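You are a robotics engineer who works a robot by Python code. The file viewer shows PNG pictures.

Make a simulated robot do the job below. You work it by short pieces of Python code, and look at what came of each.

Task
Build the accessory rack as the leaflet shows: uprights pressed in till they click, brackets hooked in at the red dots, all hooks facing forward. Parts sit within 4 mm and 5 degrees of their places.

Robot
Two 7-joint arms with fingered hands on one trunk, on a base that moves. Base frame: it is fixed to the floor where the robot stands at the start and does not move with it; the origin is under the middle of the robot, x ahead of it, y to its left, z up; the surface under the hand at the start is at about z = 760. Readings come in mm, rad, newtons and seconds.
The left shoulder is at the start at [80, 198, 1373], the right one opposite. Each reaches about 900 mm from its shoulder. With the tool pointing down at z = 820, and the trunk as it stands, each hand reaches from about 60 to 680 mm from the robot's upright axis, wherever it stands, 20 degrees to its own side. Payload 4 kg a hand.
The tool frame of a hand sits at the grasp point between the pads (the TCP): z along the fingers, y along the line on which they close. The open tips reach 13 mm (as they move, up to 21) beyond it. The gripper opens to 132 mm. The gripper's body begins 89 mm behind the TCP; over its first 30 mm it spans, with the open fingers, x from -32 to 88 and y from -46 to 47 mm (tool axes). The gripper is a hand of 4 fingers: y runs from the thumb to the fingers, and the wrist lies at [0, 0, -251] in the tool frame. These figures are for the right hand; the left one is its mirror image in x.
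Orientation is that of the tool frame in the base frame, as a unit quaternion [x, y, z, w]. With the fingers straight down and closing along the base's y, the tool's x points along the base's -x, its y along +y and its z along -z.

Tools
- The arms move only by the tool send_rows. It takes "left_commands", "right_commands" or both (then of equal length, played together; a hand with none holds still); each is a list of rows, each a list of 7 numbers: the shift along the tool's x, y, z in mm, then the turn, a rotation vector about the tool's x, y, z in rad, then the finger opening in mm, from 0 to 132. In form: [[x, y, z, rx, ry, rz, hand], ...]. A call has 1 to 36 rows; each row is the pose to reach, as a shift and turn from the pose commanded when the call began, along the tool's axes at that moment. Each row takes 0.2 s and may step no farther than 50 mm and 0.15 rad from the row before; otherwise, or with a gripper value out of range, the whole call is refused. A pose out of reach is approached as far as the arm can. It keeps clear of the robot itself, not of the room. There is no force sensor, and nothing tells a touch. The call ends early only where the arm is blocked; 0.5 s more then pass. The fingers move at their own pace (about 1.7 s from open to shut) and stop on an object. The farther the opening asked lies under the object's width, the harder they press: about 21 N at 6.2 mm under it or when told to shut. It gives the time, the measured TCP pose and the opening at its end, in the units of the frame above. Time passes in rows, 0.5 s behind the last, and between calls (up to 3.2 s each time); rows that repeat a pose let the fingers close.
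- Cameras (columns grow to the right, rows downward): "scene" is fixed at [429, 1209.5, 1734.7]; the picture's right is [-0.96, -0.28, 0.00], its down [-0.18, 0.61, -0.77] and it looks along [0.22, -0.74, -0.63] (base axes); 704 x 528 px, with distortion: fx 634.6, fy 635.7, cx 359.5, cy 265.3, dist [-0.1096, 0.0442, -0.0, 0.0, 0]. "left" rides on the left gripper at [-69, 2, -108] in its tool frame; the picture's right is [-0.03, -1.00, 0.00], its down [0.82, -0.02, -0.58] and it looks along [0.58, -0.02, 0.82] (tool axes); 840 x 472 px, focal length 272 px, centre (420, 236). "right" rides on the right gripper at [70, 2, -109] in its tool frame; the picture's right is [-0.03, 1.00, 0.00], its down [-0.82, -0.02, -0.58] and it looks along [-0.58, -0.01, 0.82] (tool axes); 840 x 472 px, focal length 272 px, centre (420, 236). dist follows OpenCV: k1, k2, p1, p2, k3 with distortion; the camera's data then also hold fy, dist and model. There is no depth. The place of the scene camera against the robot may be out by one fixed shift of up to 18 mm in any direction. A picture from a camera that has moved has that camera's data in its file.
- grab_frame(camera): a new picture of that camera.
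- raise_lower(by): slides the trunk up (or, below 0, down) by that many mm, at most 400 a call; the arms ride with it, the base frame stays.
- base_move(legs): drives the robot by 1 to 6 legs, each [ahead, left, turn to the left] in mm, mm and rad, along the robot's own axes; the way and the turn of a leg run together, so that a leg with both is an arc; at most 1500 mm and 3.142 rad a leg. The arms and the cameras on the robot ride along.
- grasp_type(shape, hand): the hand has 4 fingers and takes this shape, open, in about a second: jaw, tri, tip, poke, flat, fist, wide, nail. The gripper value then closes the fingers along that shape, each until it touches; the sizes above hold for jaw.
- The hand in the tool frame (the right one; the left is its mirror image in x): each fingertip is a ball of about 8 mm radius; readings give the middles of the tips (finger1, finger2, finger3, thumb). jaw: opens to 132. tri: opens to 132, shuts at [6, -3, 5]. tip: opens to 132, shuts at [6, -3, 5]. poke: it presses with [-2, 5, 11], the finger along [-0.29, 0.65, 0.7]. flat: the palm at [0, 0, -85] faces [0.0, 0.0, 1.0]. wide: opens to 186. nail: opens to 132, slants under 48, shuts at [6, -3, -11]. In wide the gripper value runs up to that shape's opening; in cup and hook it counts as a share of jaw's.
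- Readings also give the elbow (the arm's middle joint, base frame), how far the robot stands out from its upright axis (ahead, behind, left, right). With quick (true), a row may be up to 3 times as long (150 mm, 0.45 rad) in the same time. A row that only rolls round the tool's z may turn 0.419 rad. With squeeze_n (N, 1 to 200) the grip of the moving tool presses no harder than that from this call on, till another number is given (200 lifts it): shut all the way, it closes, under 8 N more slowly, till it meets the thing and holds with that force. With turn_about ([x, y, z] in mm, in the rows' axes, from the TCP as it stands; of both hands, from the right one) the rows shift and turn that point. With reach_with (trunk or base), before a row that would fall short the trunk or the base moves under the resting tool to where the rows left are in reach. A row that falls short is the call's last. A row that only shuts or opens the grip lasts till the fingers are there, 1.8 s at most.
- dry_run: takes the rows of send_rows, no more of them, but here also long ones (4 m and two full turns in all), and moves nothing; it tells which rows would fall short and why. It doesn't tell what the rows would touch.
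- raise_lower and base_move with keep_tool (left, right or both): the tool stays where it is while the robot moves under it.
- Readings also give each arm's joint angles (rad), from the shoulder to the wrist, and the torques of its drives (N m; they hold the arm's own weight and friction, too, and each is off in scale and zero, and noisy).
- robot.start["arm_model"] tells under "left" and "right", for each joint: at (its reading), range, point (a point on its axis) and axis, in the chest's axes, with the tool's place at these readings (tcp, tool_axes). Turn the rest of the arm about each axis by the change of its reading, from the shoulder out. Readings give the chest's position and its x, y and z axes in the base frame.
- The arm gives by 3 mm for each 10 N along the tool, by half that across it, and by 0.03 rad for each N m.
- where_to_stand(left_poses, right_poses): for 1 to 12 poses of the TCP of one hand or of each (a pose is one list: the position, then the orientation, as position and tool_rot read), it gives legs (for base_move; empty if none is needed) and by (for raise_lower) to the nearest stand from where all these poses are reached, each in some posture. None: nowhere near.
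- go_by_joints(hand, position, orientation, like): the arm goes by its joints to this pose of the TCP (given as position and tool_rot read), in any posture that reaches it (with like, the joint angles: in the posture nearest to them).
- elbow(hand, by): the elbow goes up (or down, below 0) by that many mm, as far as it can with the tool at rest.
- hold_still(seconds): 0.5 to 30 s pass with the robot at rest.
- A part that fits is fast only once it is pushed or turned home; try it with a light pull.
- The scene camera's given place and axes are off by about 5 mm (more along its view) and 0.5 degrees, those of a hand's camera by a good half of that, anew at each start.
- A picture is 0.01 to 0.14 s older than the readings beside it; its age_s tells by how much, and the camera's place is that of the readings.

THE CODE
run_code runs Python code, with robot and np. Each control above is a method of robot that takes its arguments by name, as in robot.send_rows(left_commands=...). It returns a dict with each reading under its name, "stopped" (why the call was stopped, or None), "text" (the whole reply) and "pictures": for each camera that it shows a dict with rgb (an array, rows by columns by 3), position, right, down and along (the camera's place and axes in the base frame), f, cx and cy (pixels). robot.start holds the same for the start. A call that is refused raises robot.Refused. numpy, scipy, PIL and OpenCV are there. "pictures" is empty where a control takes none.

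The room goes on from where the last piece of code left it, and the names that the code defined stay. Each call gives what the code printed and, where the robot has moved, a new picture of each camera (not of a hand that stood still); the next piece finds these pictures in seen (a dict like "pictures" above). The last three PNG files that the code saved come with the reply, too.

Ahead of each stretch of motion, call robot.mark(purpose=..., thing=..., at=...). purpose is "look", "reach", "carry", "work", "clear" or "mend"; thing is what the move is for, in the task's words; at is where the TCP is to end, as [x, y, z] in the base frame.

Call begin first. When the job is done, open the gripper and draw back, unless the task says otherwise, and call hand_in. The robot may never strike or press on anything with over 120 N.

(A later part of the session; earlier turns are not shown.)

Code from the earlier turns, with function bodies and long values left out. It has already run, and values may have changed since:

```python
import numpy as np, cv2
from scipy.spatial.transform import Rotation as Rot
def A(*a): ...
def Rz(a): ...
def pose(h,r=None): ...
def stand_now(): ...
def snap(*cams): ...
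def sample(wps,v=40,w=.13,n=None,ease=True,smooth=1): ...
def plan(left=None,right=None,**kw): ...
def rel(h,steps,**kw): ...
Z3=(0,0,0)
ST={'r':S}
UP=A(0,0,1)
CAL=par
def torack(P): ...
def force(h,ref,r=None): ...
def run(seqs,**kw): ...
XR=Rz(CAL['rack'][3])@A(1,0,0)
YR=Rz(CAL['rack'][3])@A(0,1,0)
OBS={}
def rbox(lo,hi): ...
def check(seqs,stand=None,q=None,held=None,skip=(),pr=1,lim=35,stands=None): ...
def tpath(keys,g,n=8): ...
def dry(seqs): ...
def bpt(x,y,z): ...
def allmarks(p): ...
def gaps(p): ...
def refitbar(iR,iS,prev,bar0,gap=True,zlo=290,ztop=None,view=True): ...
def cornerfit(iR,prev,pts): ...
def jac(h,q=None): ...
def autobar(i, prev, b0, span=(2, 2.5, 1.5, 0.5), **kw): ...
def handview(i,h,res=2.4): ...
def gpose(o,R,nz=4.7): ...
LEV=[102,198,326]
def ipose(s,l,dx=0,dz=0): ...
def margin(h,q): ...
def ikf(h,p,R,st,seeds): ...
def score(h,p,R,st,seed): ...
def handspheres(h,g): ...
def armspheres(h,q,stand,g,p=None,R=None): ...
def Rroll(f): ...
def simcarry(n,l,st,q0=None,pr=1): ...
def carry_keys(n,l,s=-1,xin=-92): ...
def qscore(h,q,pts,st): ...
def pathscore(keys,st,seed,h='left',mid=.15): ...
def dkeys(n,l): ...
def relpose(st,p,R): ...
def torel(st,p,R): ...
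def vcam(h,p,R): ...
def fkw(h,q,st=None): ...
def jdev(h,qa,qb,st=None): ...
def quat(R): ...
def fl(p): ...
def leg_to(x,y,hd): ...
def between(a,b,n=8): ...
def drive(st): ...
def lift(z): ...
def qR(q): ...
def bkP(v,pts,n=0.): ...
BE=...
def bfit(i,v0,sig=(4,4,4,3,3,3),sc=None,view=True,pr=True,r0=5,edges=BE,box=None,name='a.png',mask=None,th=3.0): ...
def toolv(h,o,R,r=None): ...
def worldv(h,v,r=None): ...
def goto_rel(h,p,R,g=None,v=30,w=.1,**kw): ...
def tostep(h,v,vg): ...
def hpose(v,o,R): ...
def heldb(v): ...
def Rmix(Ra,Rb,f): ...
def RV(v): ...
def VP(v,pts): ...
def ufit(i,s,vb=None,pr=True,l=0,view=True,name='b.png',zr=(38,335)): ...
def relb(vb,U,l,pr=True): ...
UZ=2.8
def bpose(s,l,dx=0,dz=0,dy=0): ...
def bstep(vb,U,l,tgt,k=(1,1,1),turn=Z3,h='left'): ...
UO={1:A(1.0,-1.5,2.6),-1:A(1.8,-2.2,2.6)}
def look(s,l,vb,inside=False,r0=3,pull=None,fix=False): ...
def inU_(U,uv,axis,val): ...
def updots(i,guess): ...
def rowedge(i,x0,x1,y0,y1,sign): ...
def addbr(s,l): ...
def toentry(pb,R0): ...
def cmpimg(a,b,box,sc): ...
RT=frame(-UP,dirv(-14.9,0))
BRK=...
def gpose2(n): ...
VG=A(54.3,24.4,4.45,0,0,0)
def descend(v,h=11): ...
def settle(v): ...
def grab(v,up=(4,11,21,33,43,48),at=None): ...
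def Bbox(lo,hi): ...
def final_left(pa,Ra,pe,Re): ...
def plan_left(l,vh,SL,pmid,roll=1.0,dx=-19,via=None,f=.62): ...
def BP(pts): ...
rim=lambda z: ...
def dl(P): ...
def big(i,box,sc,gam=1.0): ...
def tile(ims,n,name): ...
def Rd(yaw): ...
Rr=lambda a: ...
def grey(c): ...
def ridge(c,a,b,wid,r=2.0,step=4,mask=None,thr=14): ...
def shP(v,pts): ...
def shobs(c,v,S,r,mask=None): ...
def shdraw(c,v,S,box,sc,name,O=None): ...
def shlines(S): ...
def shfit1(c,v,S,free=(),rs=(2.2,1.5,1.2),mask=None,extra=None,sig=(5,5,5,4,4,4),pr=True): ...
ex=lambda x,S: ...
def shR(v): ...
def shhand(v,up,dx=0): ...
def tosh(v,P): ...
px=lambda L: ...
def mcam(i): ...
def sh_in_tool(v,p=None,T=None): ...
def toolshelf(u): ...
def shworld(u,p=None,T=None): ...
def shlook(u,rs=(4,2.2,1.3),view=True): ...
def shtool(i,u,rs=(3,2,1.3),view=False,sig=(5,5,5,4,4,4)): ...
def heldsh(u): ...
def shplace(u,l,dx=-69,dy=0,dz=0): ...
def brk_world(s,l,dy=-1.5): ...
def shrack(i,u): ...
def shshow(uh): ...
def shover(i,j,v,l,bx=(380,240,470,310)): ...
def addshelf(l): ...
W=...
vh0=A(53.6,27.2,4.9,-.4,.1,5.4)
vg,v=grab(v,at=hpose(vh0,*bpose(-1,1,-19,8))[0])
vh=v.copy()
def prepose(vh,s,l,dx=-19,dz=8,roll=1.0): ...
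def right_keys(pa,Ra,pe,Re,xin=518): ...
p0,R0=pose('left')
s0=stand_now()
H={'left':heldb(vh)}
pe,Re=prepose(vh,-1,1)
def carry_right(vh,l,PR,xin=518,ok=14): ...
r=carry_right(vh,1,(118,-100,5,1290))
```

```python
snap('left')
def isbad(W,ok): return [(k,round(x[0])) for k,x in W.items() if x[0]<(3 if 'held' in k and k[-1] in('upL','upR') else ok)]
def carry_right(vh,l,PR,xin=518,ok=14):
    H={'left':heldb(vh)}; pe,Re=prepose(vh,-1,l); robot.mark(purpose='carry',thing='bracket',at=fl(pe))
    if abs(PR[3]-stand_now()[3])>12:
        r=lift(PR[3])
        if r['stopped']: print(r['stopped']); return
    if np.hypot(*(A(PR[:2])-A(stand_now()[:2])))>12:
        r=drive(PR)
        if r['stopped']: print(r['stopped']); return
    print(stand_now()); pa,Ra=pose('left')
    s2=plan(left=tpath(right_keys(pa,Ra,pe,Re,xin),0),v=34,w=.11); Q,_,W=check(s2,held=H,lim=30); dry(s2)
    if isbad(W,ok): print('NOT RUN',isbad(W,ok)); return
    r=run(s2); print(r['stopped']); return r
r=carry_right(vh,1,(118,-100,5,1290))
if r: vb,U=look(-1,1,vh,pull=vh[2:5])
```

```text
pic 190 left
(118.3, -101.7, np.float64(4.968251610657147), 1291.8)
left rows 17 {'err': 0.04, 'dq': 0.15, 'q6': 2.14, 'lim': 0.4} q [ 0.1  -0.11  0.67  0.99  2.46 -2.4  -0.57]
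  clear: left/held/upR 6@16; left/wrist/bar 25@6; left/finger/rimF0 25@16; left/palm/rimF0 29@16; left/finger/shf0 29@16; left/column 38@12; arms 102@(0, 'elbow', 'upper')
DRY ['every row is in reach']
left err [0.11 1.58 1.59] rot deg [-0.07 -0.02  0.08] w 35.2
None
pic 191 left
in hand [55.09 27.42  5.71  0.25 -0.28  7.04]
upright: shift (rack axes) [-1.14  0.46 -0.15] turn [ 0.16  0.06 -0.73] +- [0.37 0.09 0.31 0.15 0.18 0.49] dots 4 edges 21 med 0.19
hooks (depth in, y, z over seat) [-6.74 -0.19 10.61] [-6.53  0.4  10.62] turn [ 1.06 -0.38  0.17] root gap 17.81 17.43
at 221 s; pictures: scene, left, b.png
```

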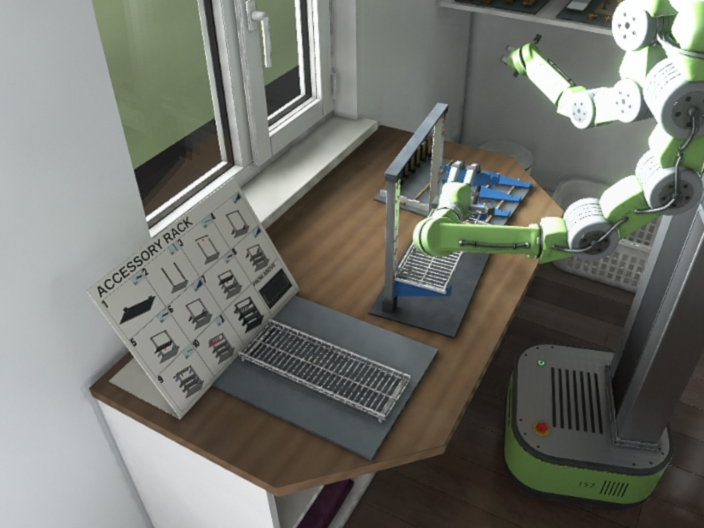

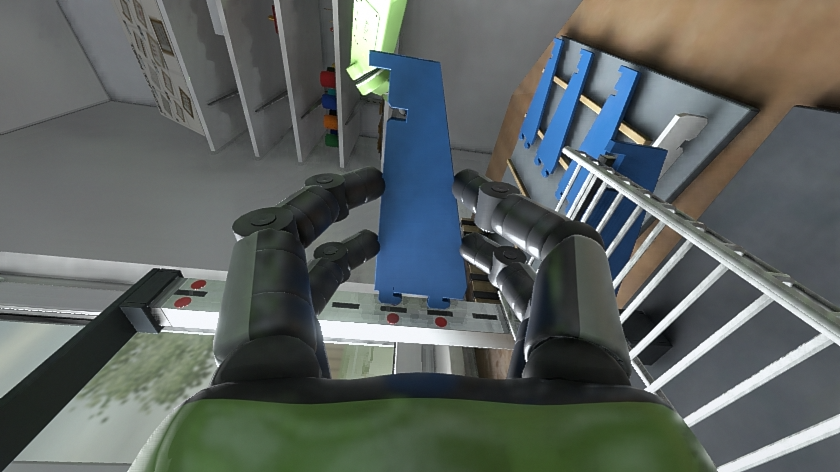

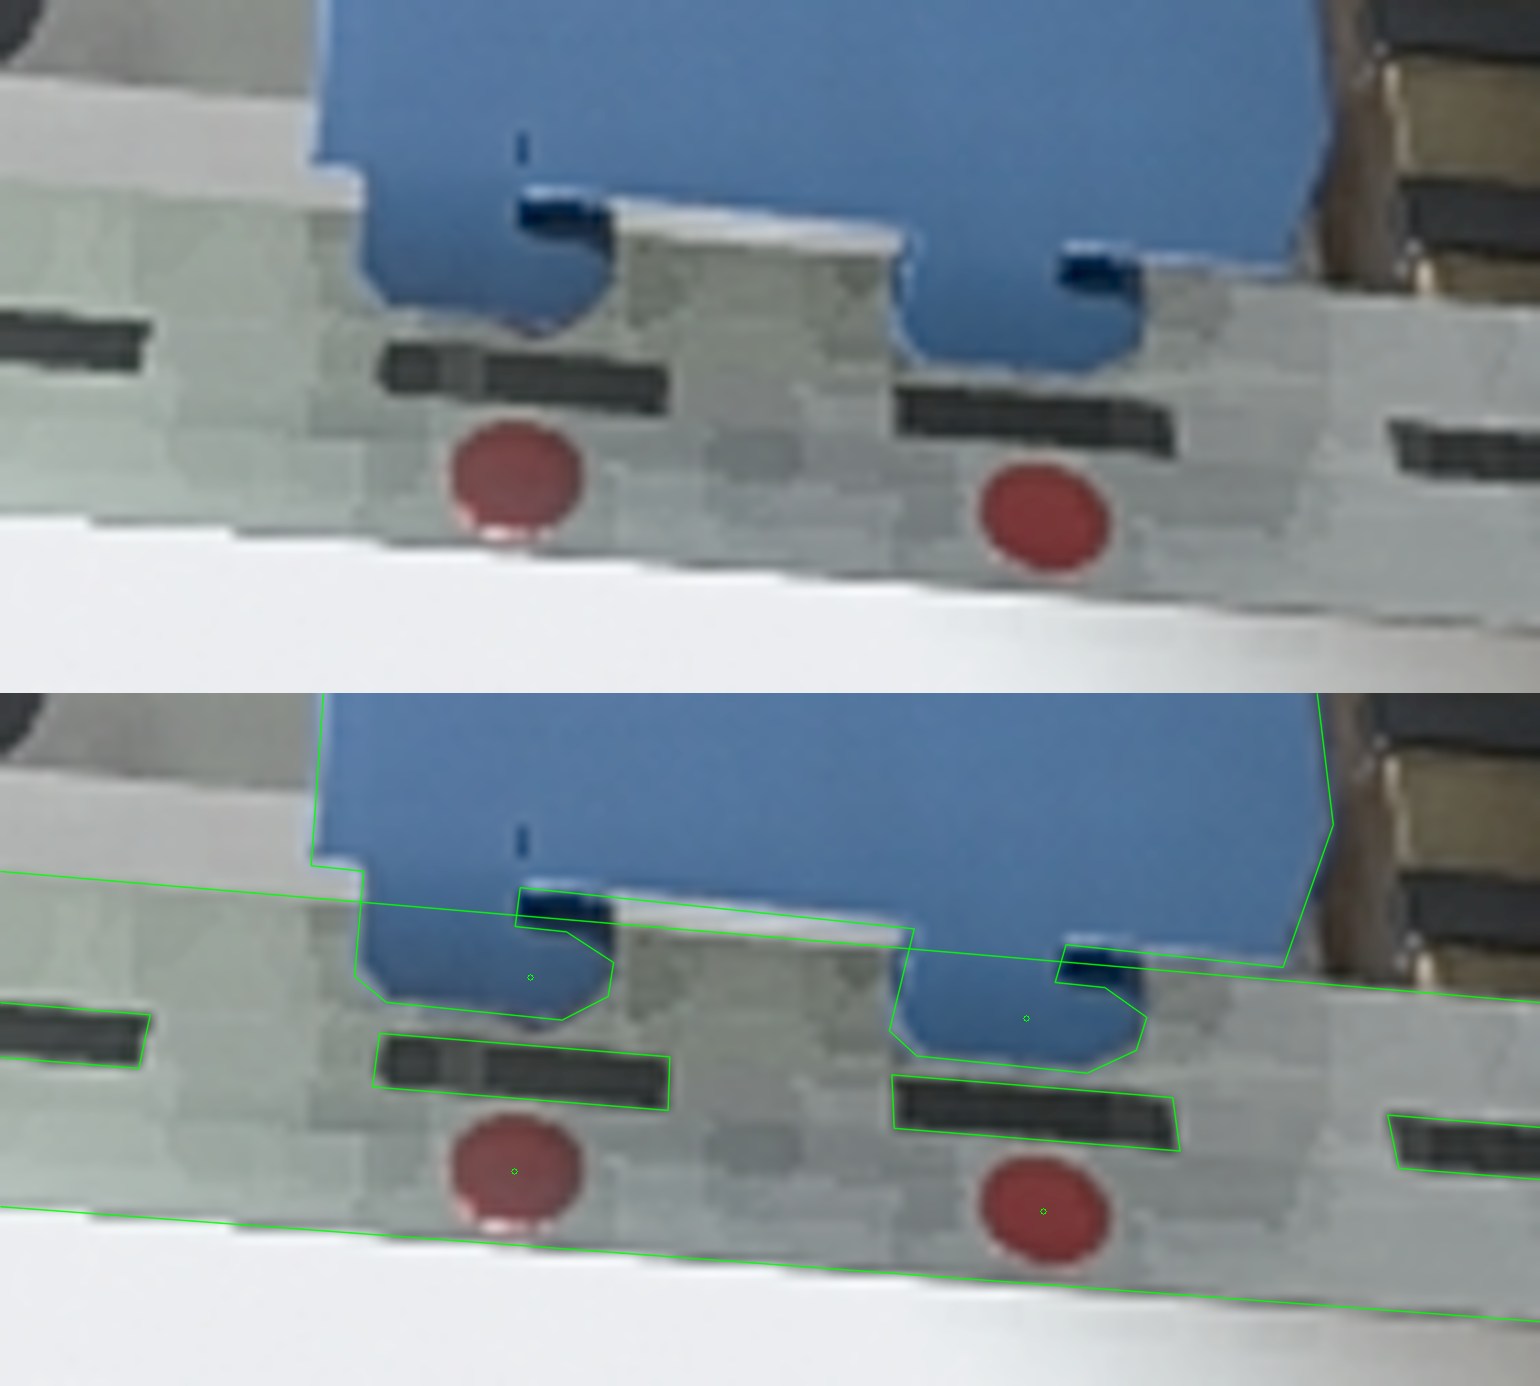

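```python
def relook(i,s,l,vb,pull,inside=False):
    v0=vb.copy(); v0[2:5]=pull
    vb=bfit(i,v0,sig=(3,3,.1,.1,.1,3),r0=3,view=False,pr=False,edges=[e for e in BE if not(inside and e[0][0]>=0)]); print('in hand',vb)
    U=ufit(i,s,vb,l=l,inside=inside,view=False); relb(vb,U,l); return vb,U
PL=(4.75,0,0.1)
vb,U=relook(191,-1,1,vb,PL)
d,w=bstep(vb,U,1,(-1.6,0,7.7),turn=(0.6,0,0)); print(d,w)
rel('left',[(d*.6,w,0),(d,w,0)])
vb,U=look(-1,1,vb,pull=PL,fix=True)
```

```text
in hand [55.08 27.4   5.6   0.06 -0.07  7.02]
upright: shift (rack axes) [-1.12  0.45 -0.15] turn [ 0.16  0.06 -0.71] +- [0.37 0.09 0.31 0.15 0.18 0.49] dots 4 edges 20 med 0.2
hooks (depth in, y, z over seat) [-6.76 -0.06 10.59] [-6.57  0.43 10.59] turn [ 0.87 -0.35  0.37] root gap 17.82 17.48
[ 5.14 -0.36 -2.51] [-0.23  0.38 -0.37]
left p [552.3 -70.6 953.7] err [-1.23  0.74  1.19] rot deg [ 0.08  0.17 -0.1 ] w 35.2
pic 192 left
in hand [55.12 27.39  5.41 -0.05  0.05  7.01]
upright: shift (rack axes) [-1.95 -0.15 -0.48] turn [ 0.13  0.   -0.9 ] +- [0.37 0.09 0.3  0.15 0.18 0.52] dots 4 edges 17 med 0.23
hooks (depth in, y, z over seat) [-1.92 -0.65  7.37] [-2.07 -0.29  7.37] turn [0.65 0.27 0.12] root gap 12.870000000000001 13.14
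at 222 s; pictures: scene, left, b.png
```

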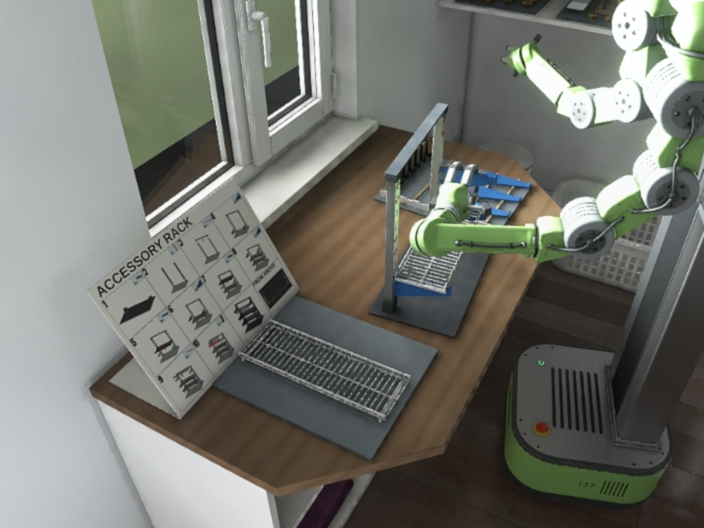

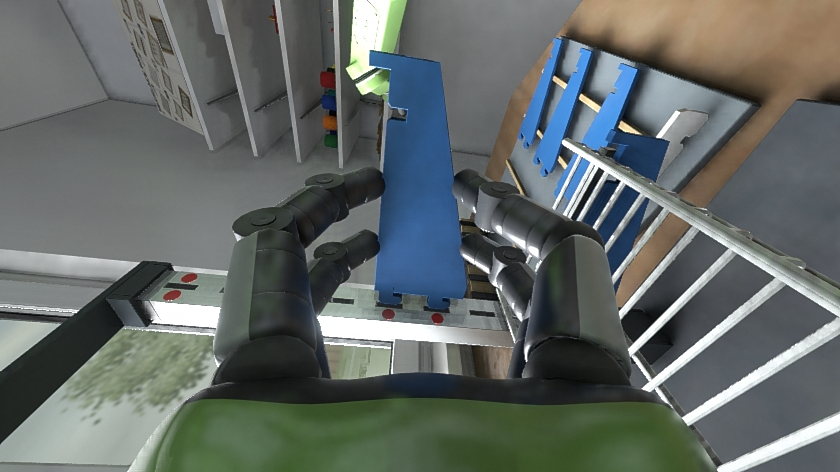

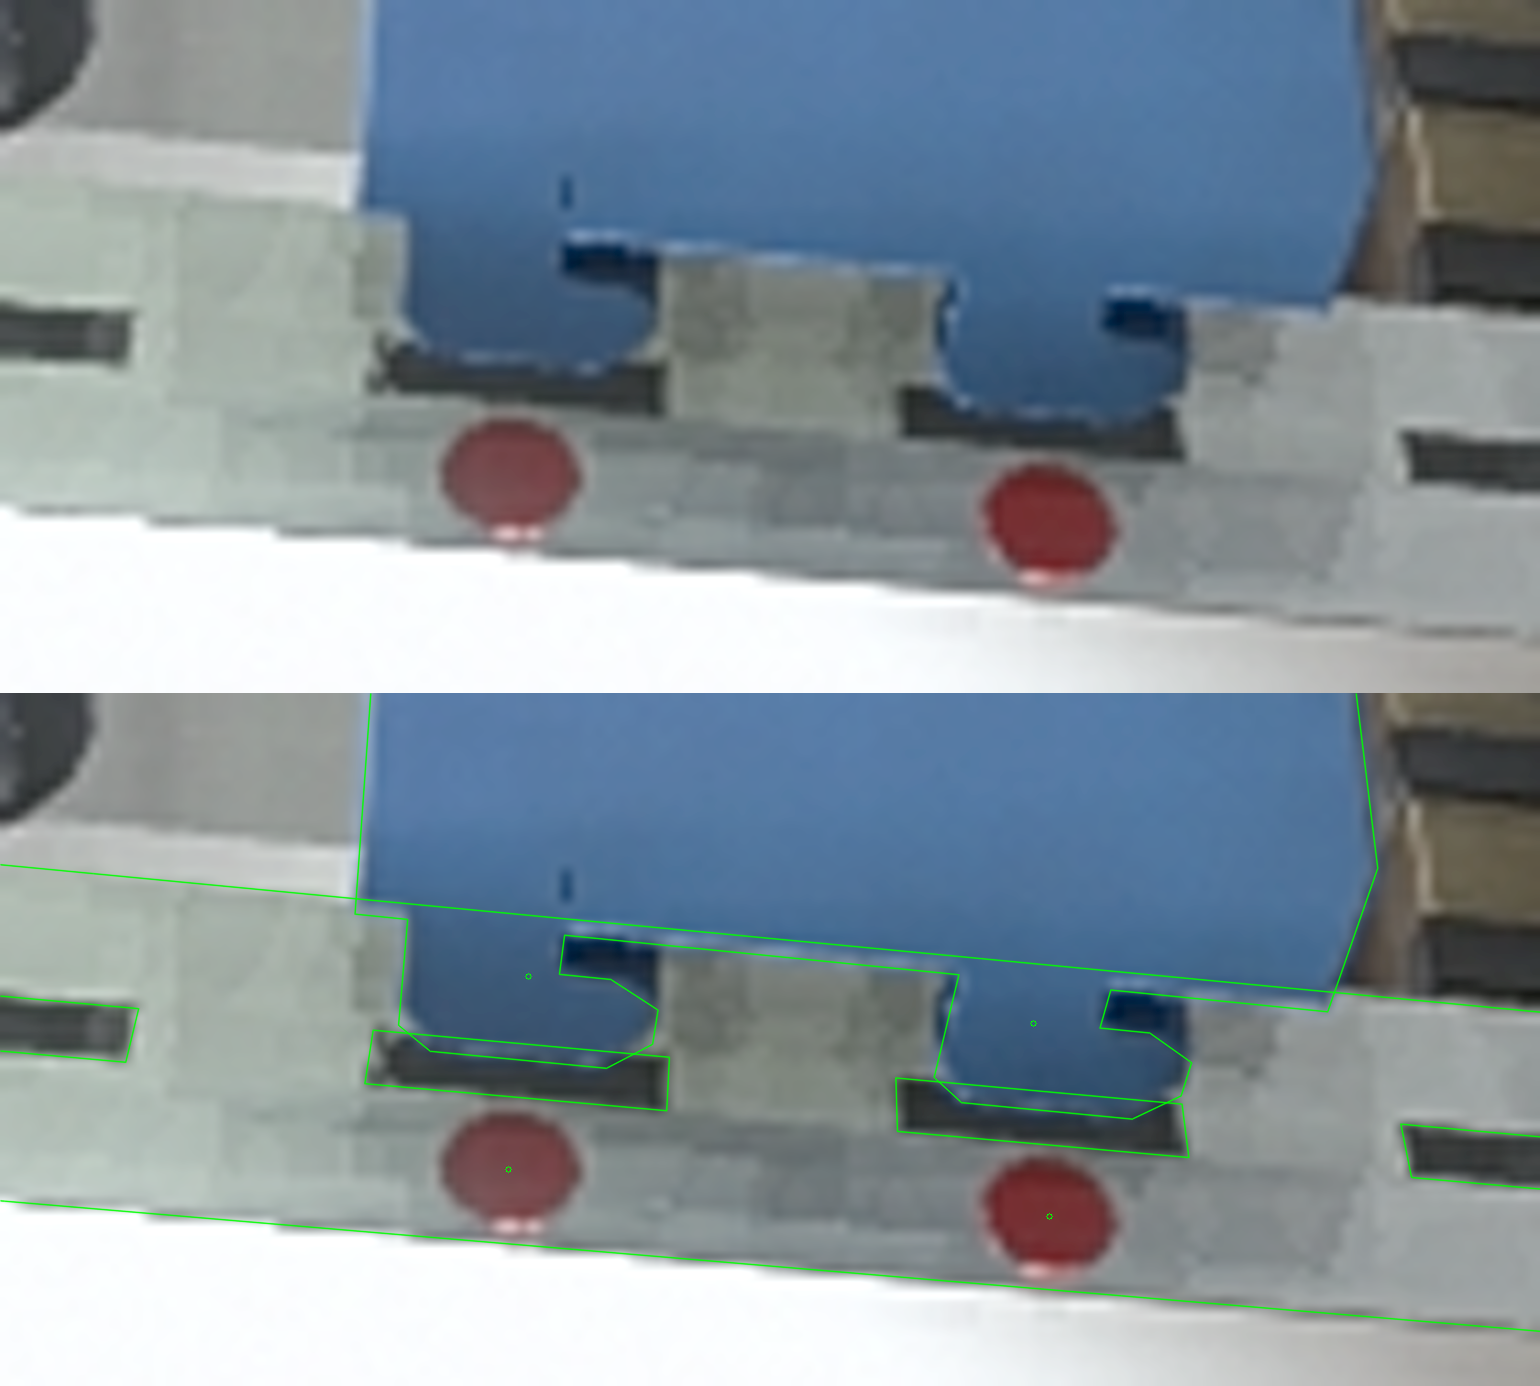

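```python
d,w=bstep(vb,U,1,(2.2,-.5,7.6),turn=(0.6,0,0)); print(d,w)
robot.mark(purpose='work',thing='bracket',at=fl(pose('left')[0]+d+9*XR-7.5*UP))
ref=ST['r']
rel('left',[(d*.5,w*0,0),(d,w*0,0)])
print(force('left',ref))
vb,U=look(-1,1,vb,inside=True)
```

```text
[ 4.16 -0.43 -0.1 ] [-0.09 -0.26 -0.12]
left p [557.6 -71.3 953.2] err [-0.09  0.47  0.8 ] rot deg [ 0.08  0.17 -0.1 ] w 35.2
[ 0.5 -0.9 -0.4 -0.1  0.  -0.1]
pic 193 left
in hand [55.14 27.46  5.36 -0.04 -0.04  7.06]
upright: shift (rack axes) [-0.99 -0.19 -1.06] turn [ 0.14  0.02 -0.17] +- [0.35 0.09 0.31 0.15 0.16 0.42] dots 4 edges 17 med 0.3
hooks (depth in, y, z over seat) [ 2.48 -0.52  7.53] [ 2.37 -0.16  7.53] turn [ 0.65  0.2  -0.69] root gap 8.48 8.68
at 223 s; pictures: scene, left, b.png
```

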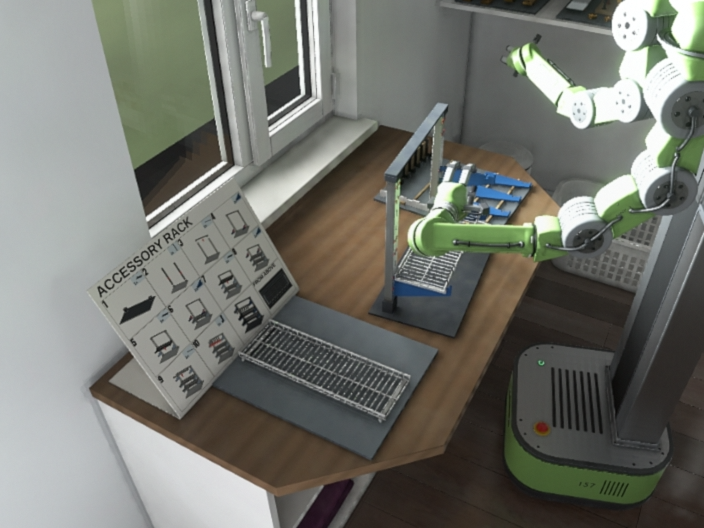

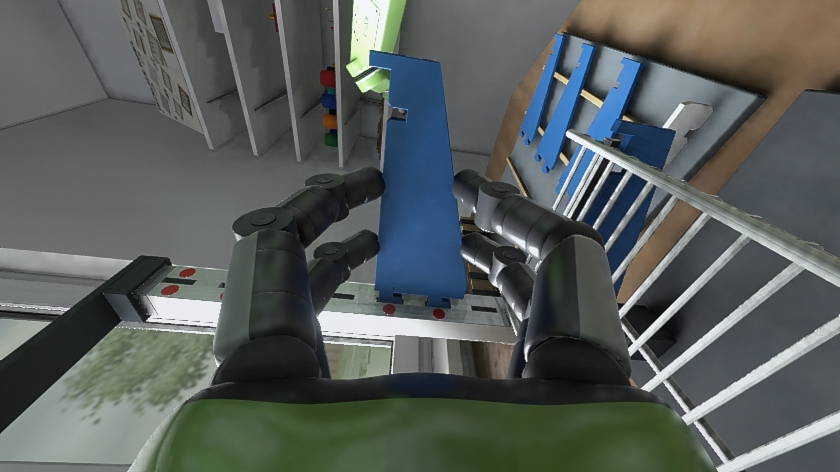

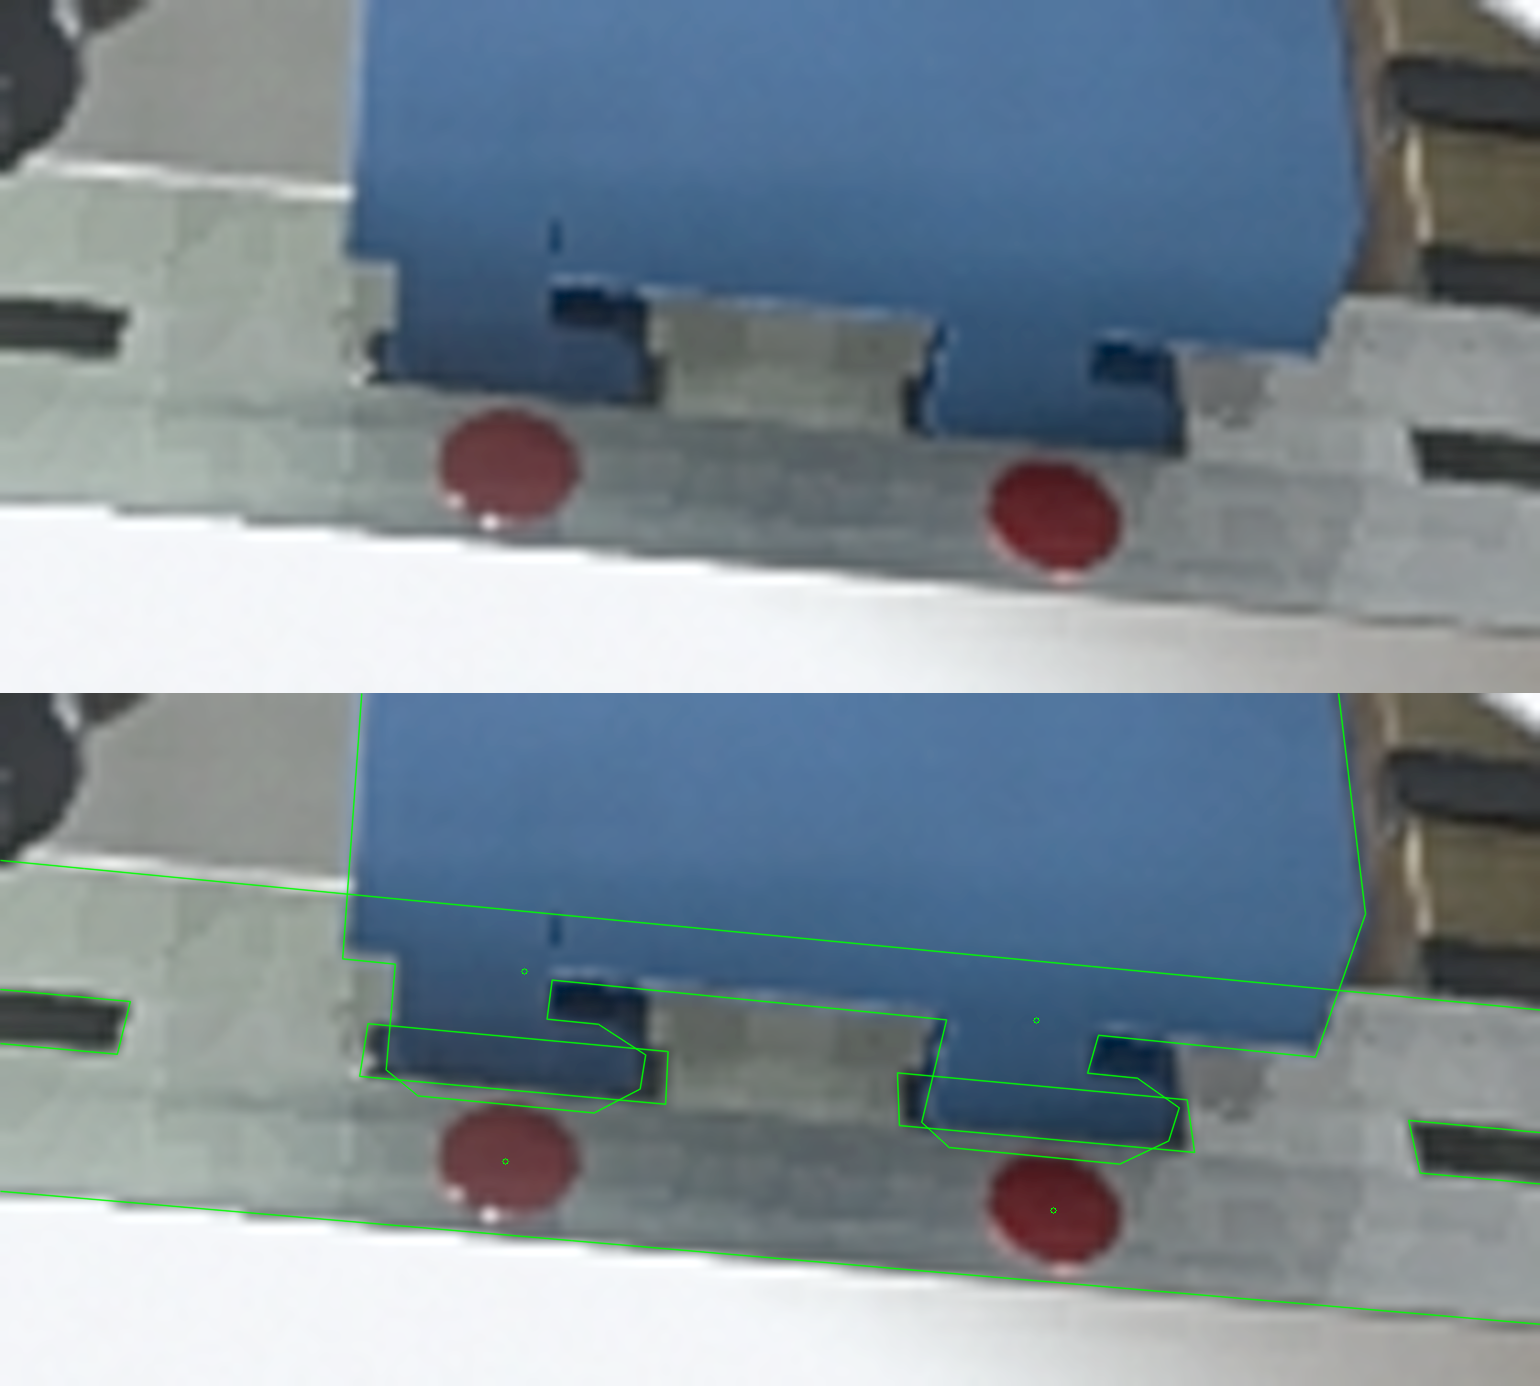

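```python
def home(s,l,vb,U,dep=11.4):
    ref=ST['r']; y=relb(vb,U,l,False)[0][:,1].mean()
    d,w=bstep(vb,U,l,(dep,y,7.6),turn=Z3,k=Z3); d=XR*(d@XR)+UP*d[2]; print(d)
    rel('left',[(d*.5,Z3,0),(d,Z3,0)]); print(force('left',ref))
    vb,U=look(s,l,vb,inside=True); o=relb(vb,U,l,False)[0].mean(0)
    if o[0]<10.6: print('NOT HOME'); return vb,U,False
    d=-UP*(o[2]-.1)+XR*np.clip(11.4-o[0],-.5,.6); print(d)
    rel('left',[(d*.55,Z3,0),(d,Z3,0)]); print(force('left',ref))
    vb,U=look(s,l,vb,inside=True); return vb,U,True
vb,U,ok=home(-1,1,vb,U)
```

```text
[ 8.92 -1.03  0.07]
left p [566.7 -72.4 954.6] err [0.09 0.4  2.13] rot deg [ 0.08  0.17 -0.1 ] w 35.2
[ 1.8  0.7 -0.2 -0.   0.  -0.3]
pic 194 left
in hand [55.09 27.58  5.37 -0.06 -0.1   7.15]
upright: shift (rack axes) [-0.62 -0.04  0.37] turn [ 0.26  0.05 -0.7 ] +- [0.42 0.11 0.36 0.18 0.2  0.49] dots 4 edges 8 med 0.16
hooks (depth in, y, z over seat) [11.26 -0.65  7.63] [11.21 -0.37  7.63] turn [ 0.5   0.09 -0.22] root gap -0.2699999999999996 -0.17999999999999972
[ 0.17 -0.02 -7.53]
left p [567.2 -72.1 946.8] err [0.43 0.72 1.86] rot deg [-0.    0.09 -0.01] w 35.0
[ 2.9  0.6 -1.4 -0.1  0.  -0.5]
pic 195 left
in hand [54.99 28.09  5.39 -0.07 -0.09  7.49]
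upright: shift (rack axes) [-0.61  0.32  0.45] turn [ 0.18 -0.04 -0.75] +- [0.52 0.16 0.47 0.2  0.22 0.49] dots 4 edges 14 med 0.2
hooks (depth in, y, z over seat) [11.75 -0.6   0.46] [11.89 -0.32  0.46] turn [ 0.5  -0.25 -0.08] root gap -0.6999999999999993 -0.9600000000000009
at 224 s; pictures: scene, left, b.png
```

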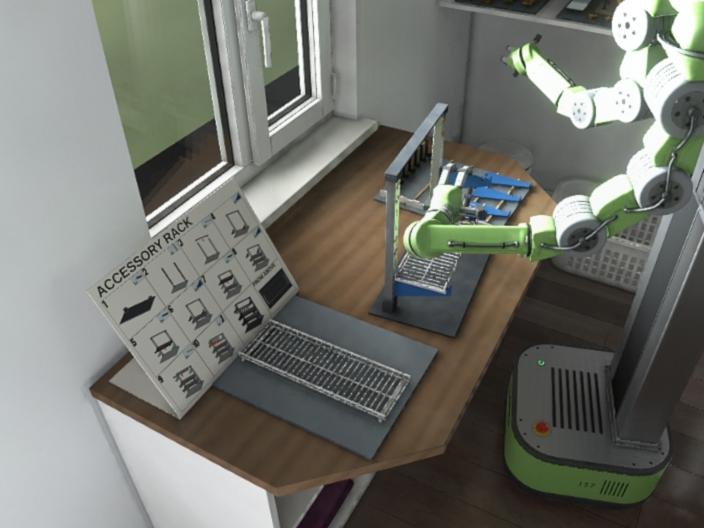

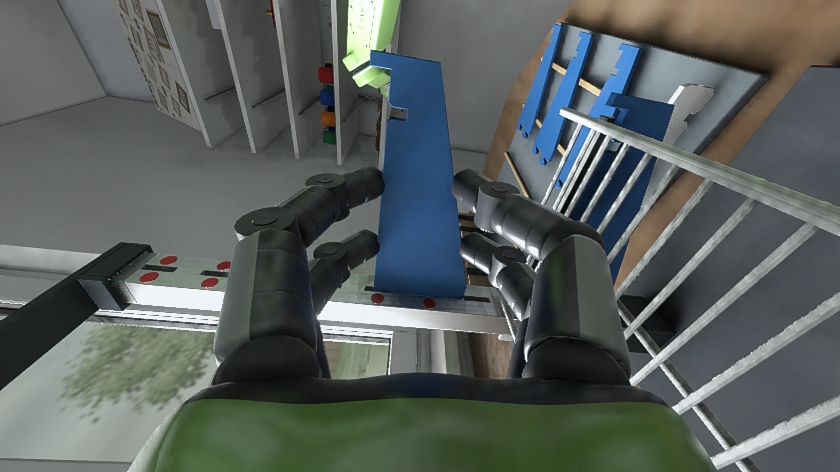

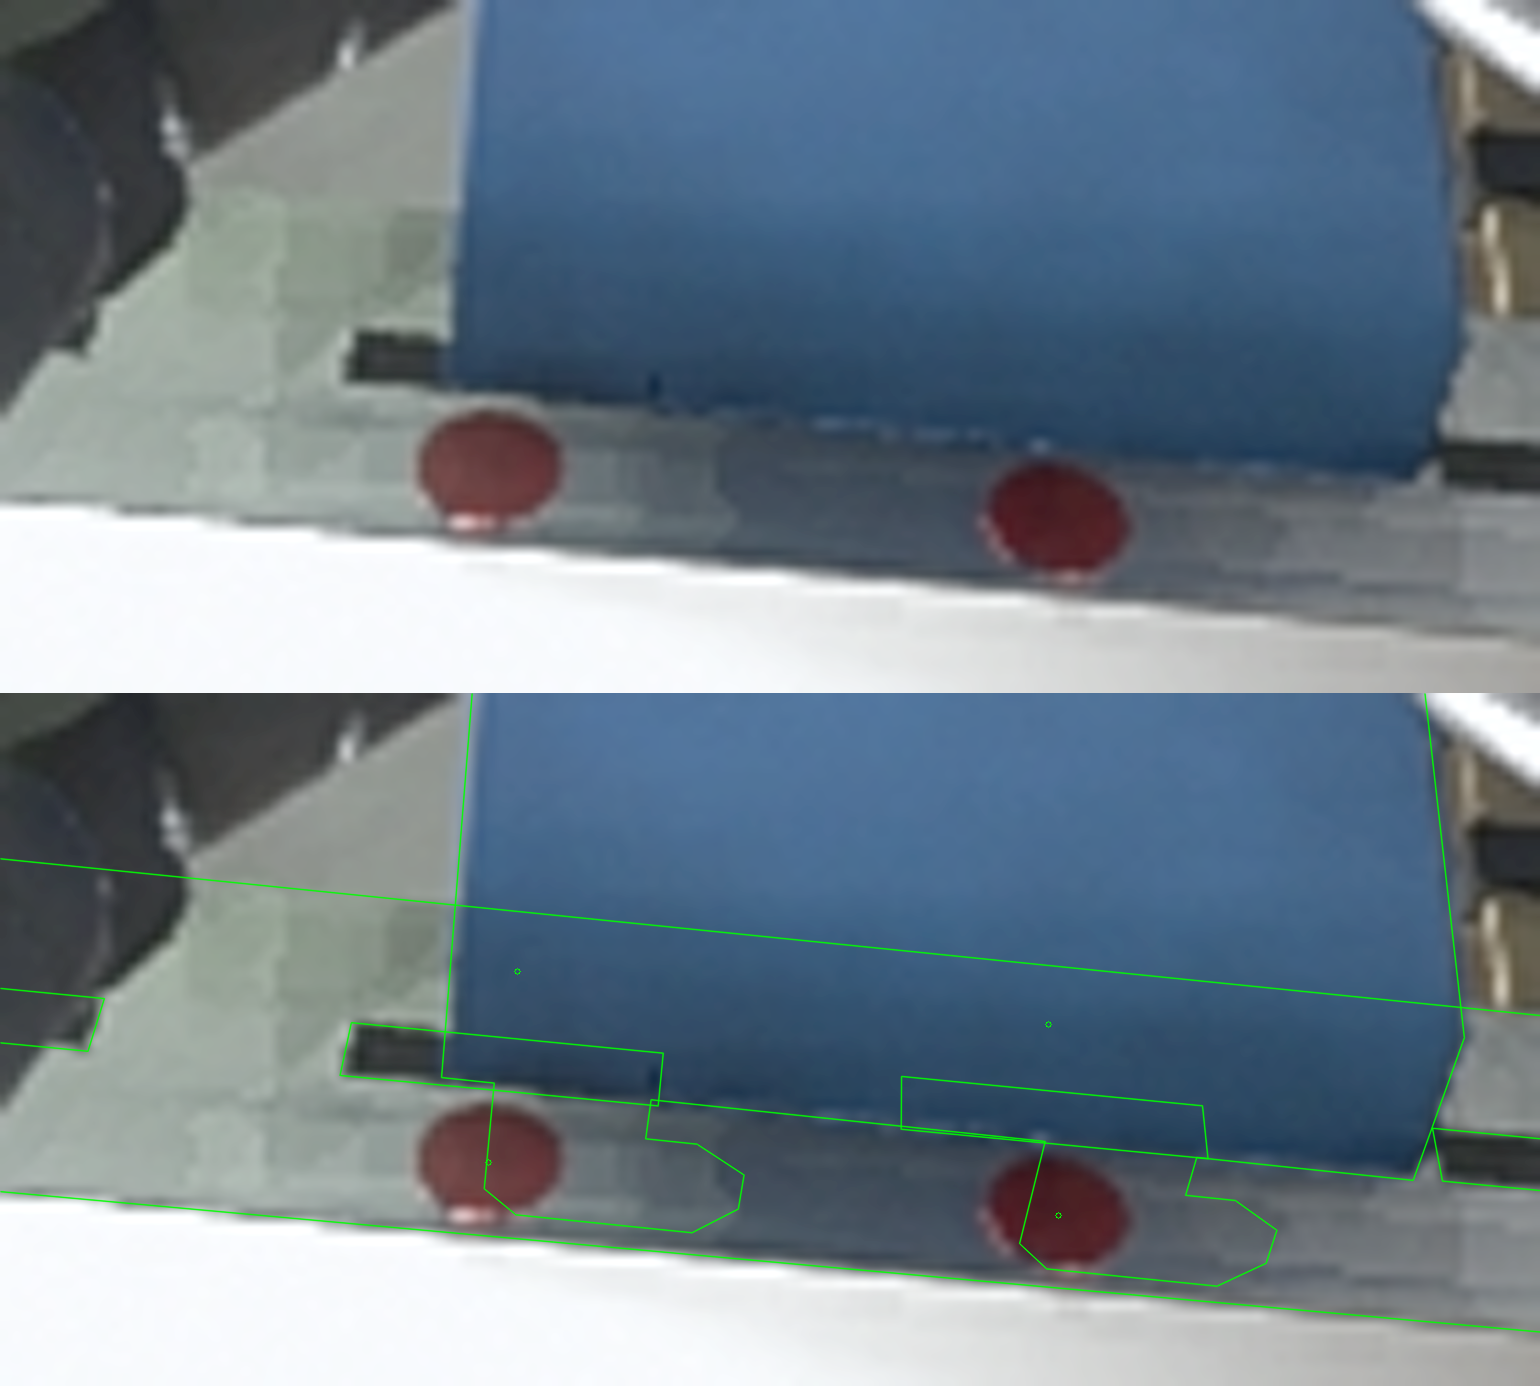

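```python
def letgo(s,l,vb,g=59,dz=-.4):
    robot.mark(purpose='clear',thing='bracket',at=fl(pose('left')[0]))
    rel('left',[(dz*UP,Z3,g)]); vb2,U2=look(s,l,vb,inside=True); addbr(s,l)
    OBS['br%d%d'%(s,l)]=rbox((-134,150*s-4,LEV[l]+UZ-30),(-9,150*s+1,LEV[l]+UZ+8))
letgo(-1,1,vb)
p0,R0=pose('left'); pg,Rg=hpose(VG,BRK['n2'],RT)
def out_keys(p0,R0,pg,Rg,x1,z1,f1):
    return [(p0,R0),(p0+20*YR+1*UP,R0),(p0+A(-30,38,22),Rmix(R0,Rg,.12)),(A(x1,p0[1]+8,p0[2]+z1),Rmix(R0,Rg,f1)),(A(x1-8,-185,p0[2]+z1-25),Rmix(R0,Rg,.5+f1/2)),(A(pg[0],pg[1]*.75-185*.25,870),Rmix(R0,Rg,.97)),(pg+42*UP,Rg)]
for x1,z1,f1 in((500,70,.4),(480,60,.35),(460,40,.4),(450,20,.45)):
    s1=plan(left=tpath(out_keys(p0,R0,pg,Rg,x1,z1,f1),58),v=38,w=.13); print(x1,z1,f1); Q,_,W=check(s1,lim=25)
```

```text
left p [567.3 -72.1 946.8] err [0.53 0.72 2.26] rot deg [ 0.16  0.16 -0.1 ] w 59.0
pic 196 left
in hand [54.41 27.91  5.42 -0.1  -0.08  8.17]
upright: shift (rack axes) [-0.17 -0.29  0.51] turn [ 0.02 -0.16 -0.78] +- [0.34 0.11 0.32 0.14 0.15 0.49] dots 4 edges 13 med 0.23
hooks (depth in, y, z over seat) [10.95 -0.18  0.29] [11.36  0.26  0.3 ] turn [ 0.78 -0.72 -0.13] root gap 0.17999999999999972 -0.5399999999999991
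500 70 0.4
left rows 18 {'err': 0.08, 'dq': 0.18, 'q6': 2.05, 'lim': 0.03} q [-1.1   0.75  0.09  0.83  0.69 -2.05 -0.12]
  clear: left/finger/br-11 4@6; left/wrist/upL 5@0; left/finger/shf0 14@0; left/column 17@5; left/finger/rimF0 24@0; arms 51@(17, 'elbow', 'upper')
480 60 0.35
left rows 17 {'err': 0.08, 'dq': 0.2, 'q6': 2.06, 'lim': 0.04} q [-1.1   0.77  0.03  0.87  0.69 -2.06 -0.12]
  clear: left/finger/br-11 -2@5; left/wrist/upL 5@0; left/column 11@4; left/finger/shf0 14@0; left/finger/rimF0 24@0; arms 51@(16, 'elbow', 'upper')
460 40 0.4
left rows 17 {'err': 0.08, 'dq': 0.19, 'q6': 2.05, 'lim': 0.03} q [-1.1   0.75  0.09  0.83  0.69 -2.05 -0.12]
  clear: left/column 5@4; left/wrist/upL 5@0; left/finger/br-11 11@7; left/finger/shf0 14@0; left/finger/rimF0 24@0; arms 51@(16, 'elbow', 'upper')
450 20 0.45
left rows 18 {'err': 0.07, 'dq': 0.19, 'q6': 2.04, 'lim': 0.03} q [-1.1   0.73  0.13  0.8   0.68 -2.04 -0.13]
  clear: left/wrist/upL 5@0; left/column 6@4; left/finger/br-11 13@0; left/finger/shf0 14@0; left/finger/rimF0 24@0; arms 50@(17, 'elbow', 'upper')
at 226 s; pictures: scene, left, b.png
```

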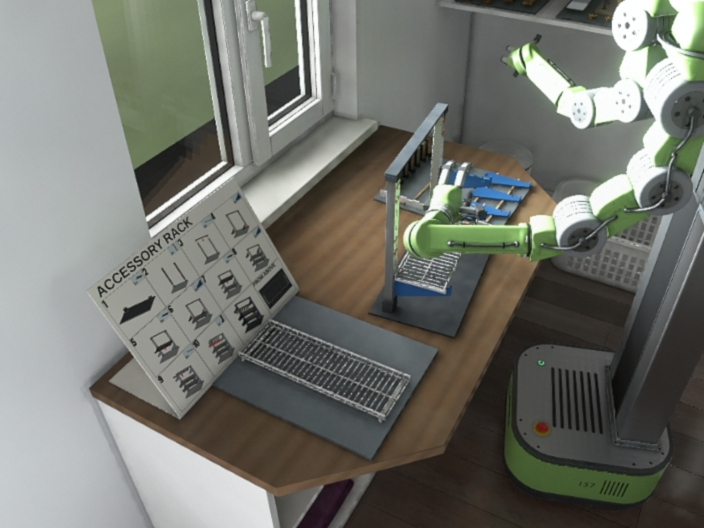

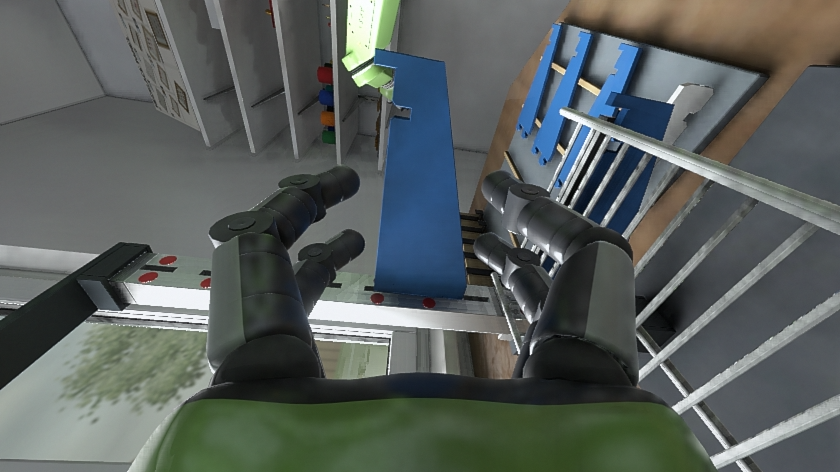

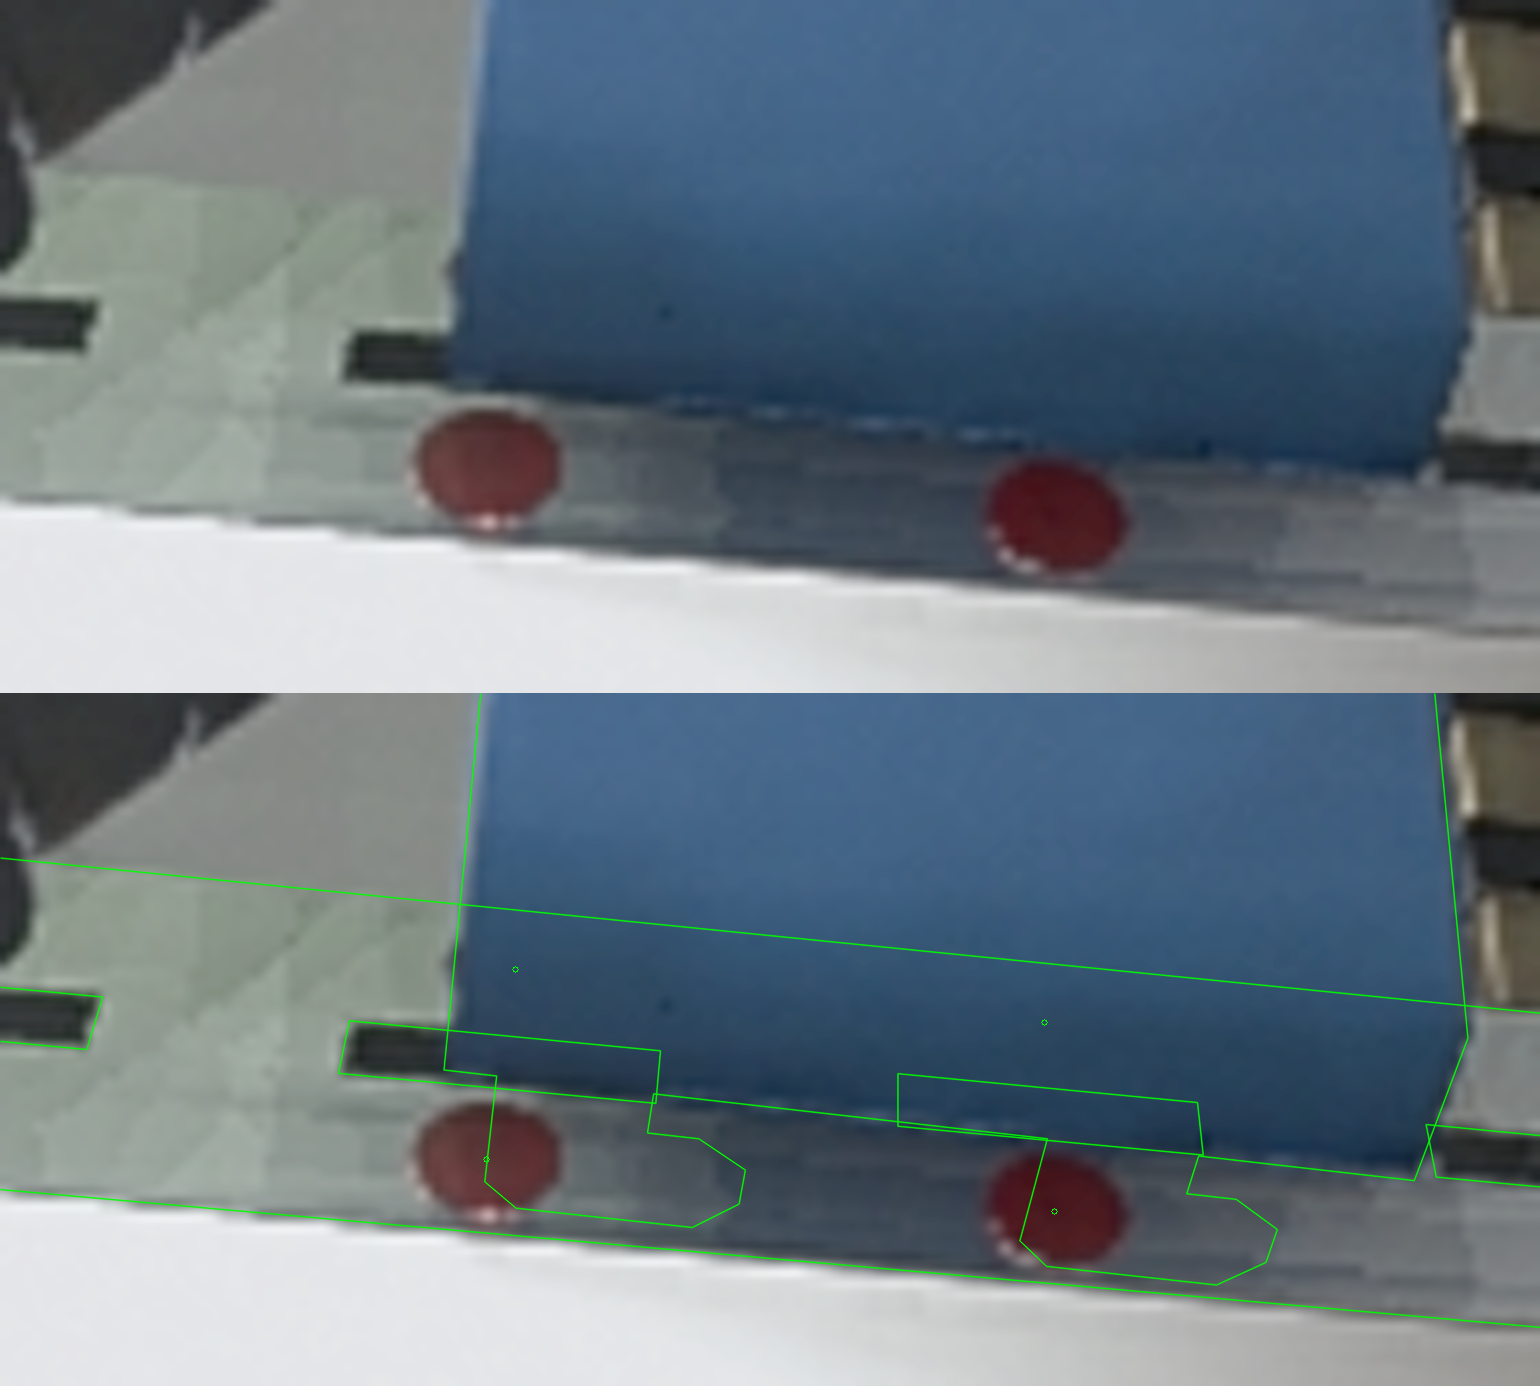

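```python
import time,io,contextlib
def quiet(f,*a,**k):
    with contextlib.redirect_stdout(io.StringIO()): return f(*a,**k)
Ryaw=lambda a: Rz(a)
def out_keys(x,p0,R0,pg,Rg):
    k=[(p0,R0),(p0+17*YR-9*XR+1*UP,Rz(2)@R0)]
    k.append((p0+A(x[0],x[1],x[2]),Rmix(R0,Rg,x[3])))
    k.append((A(x[4],p0[1]+x[5],p0[2]+x[6]),Rmix(R0,Rg,x[7])))
    k.append((A(x[8],-200,p0[2]+x[9]),Rmix(R0,Rg,x[10])))
    k.append((pg+42*UP,Rg)); return k
def evalpath(s,cap={},stand=None,q=None,held=None,good=24):
    Q,info,W=quiet(check,s,stand=stand,q=q,held=held,lim=60)
    c=0
    for k,x in W.items():
        g=cap.get(k[-1],good); 
        if x[1] not in(0,) or k[-1]=='column': c+=max(0,g-x[0])**2
    return c,info,W
t=time.time(); x=A(-35,40,30,.2,505,10,80,.5,495,40,.8)
s1=plan(left=tpath(out_keys(x,p0,R0,pg,Rg),58),v=38,w=.13); c,info,W=evalpath(s1); print(time.time()-t,c,info)
```

```text
0.5078294277191162 141.88487986836154 {'left': {'err': np.float64(0.07228702948710801), 'dq': np.float64(0.3699982565093505), 'q6': np.float64(2.015709839655185), 'lim': np.float64(0.029999999999999805)}}
at 226 s; pictures: none, as the robot has not moved
```

```python
def search(fn,x0,sd,T=70,seed=0):
    rng=np.random.default_rng(seed); best=A(x0).copy(); cb=fn(best); t=time.time(); n=0; k=1.
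    while time.time()-t<T:
        x=best+rng.normal(size=len(best))*A(sd)*(rng.random(len(best))<.45)*k; c=fn(x); n+=1
        if c<cb: best,cb=x,c; k=min(1.3,k*1.2)
        else: k=max(.3,k*.96)
    print('tries',n,'cost',round(cb,1),np.round(best,2).tolist()); return best
def plen(s): P=np.array([r_[0] for r_ in s]); return np.linalg.norm(np.diff(P,axis=0),axis=1).sum()
def fn(x):
    s1=plan(left=tpath(out_keys(x,p0,R0,pg,Rg),58),v=38,w=.13); c,info,W=evalpath(s1,cap={'shf0':14,'upL':12,'br-11':20}); i=info['left']
    return c+i['err']*30+max(0,i['dq']-.22)*600+plen(s1['left'])*.15
xo1=search(fn,x,[10,10,10,.06,10,15,10,.08,10,15,.06],T=60)
s1=plan(left=tpath(out_keys(xo1,p0,R0,pg,Rg),58),v=38,w=.13); Q,_,W=check(s1,lim=30); dry(s1)
for s in s1['left']: print(np.round(s[0]),round(np.degrees(np.arccos(-s[1][2,2]))))
```

```text
tries 139 cost 71.2 [-35.67, 16.4, 50.68, 0.35, 529.68, -5.18, 73.47, 0.57, 527.05, 24.49, 0.91]
left rows 20 {'err': 0.04, 'dq': 0.21, 'q6': 2.01, 'lim': 0.03} q [-1.1   0.69  0.25  0.7   0.67 -2.01 -0.15]
  clear: left/finger/br-11 12@0; left/finger/shf0 14@0; left/finger/rimF0 15@0; left/palm/rimF0 25@0; left/wrist/upL 25@0; left/wrist/bar 26@4; left/palm/shf0 27@0; left/column 28@6; left/forearm/rimF0 29@0; arms 49@(19, 'elbow', 'upper')
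DRY ['every row is in reach']
[559. -51. 949.] 89
[548. -41. 961.] 82
[540. -41. 972.] 75
[536. -46. 983.] 68
[533. -53. 994.] 61
[ 531.  -60. 1004.] 54
[ 530.  -68. 1013.] 46
[ 530.  -78. 1019.] 39
[ 530.  -93. 1020.] 32
[ 531. -115. 1015.] 24
[ 531. -143. 1003.] 17
[ 529. -175.  986.] 11
[ 526. -207.  966.] 7
[ 520. -237.  945.] 5
[ 514. -266.  922.] 3
[ 506. -295.  898.] 3
[ 498. -323.  875.] 2
[ 490. -349.  852.] 1
[ 483. -371.  833.] 0
[ 480. -381.  824.] 0
at 226 s; pictures: scene
```

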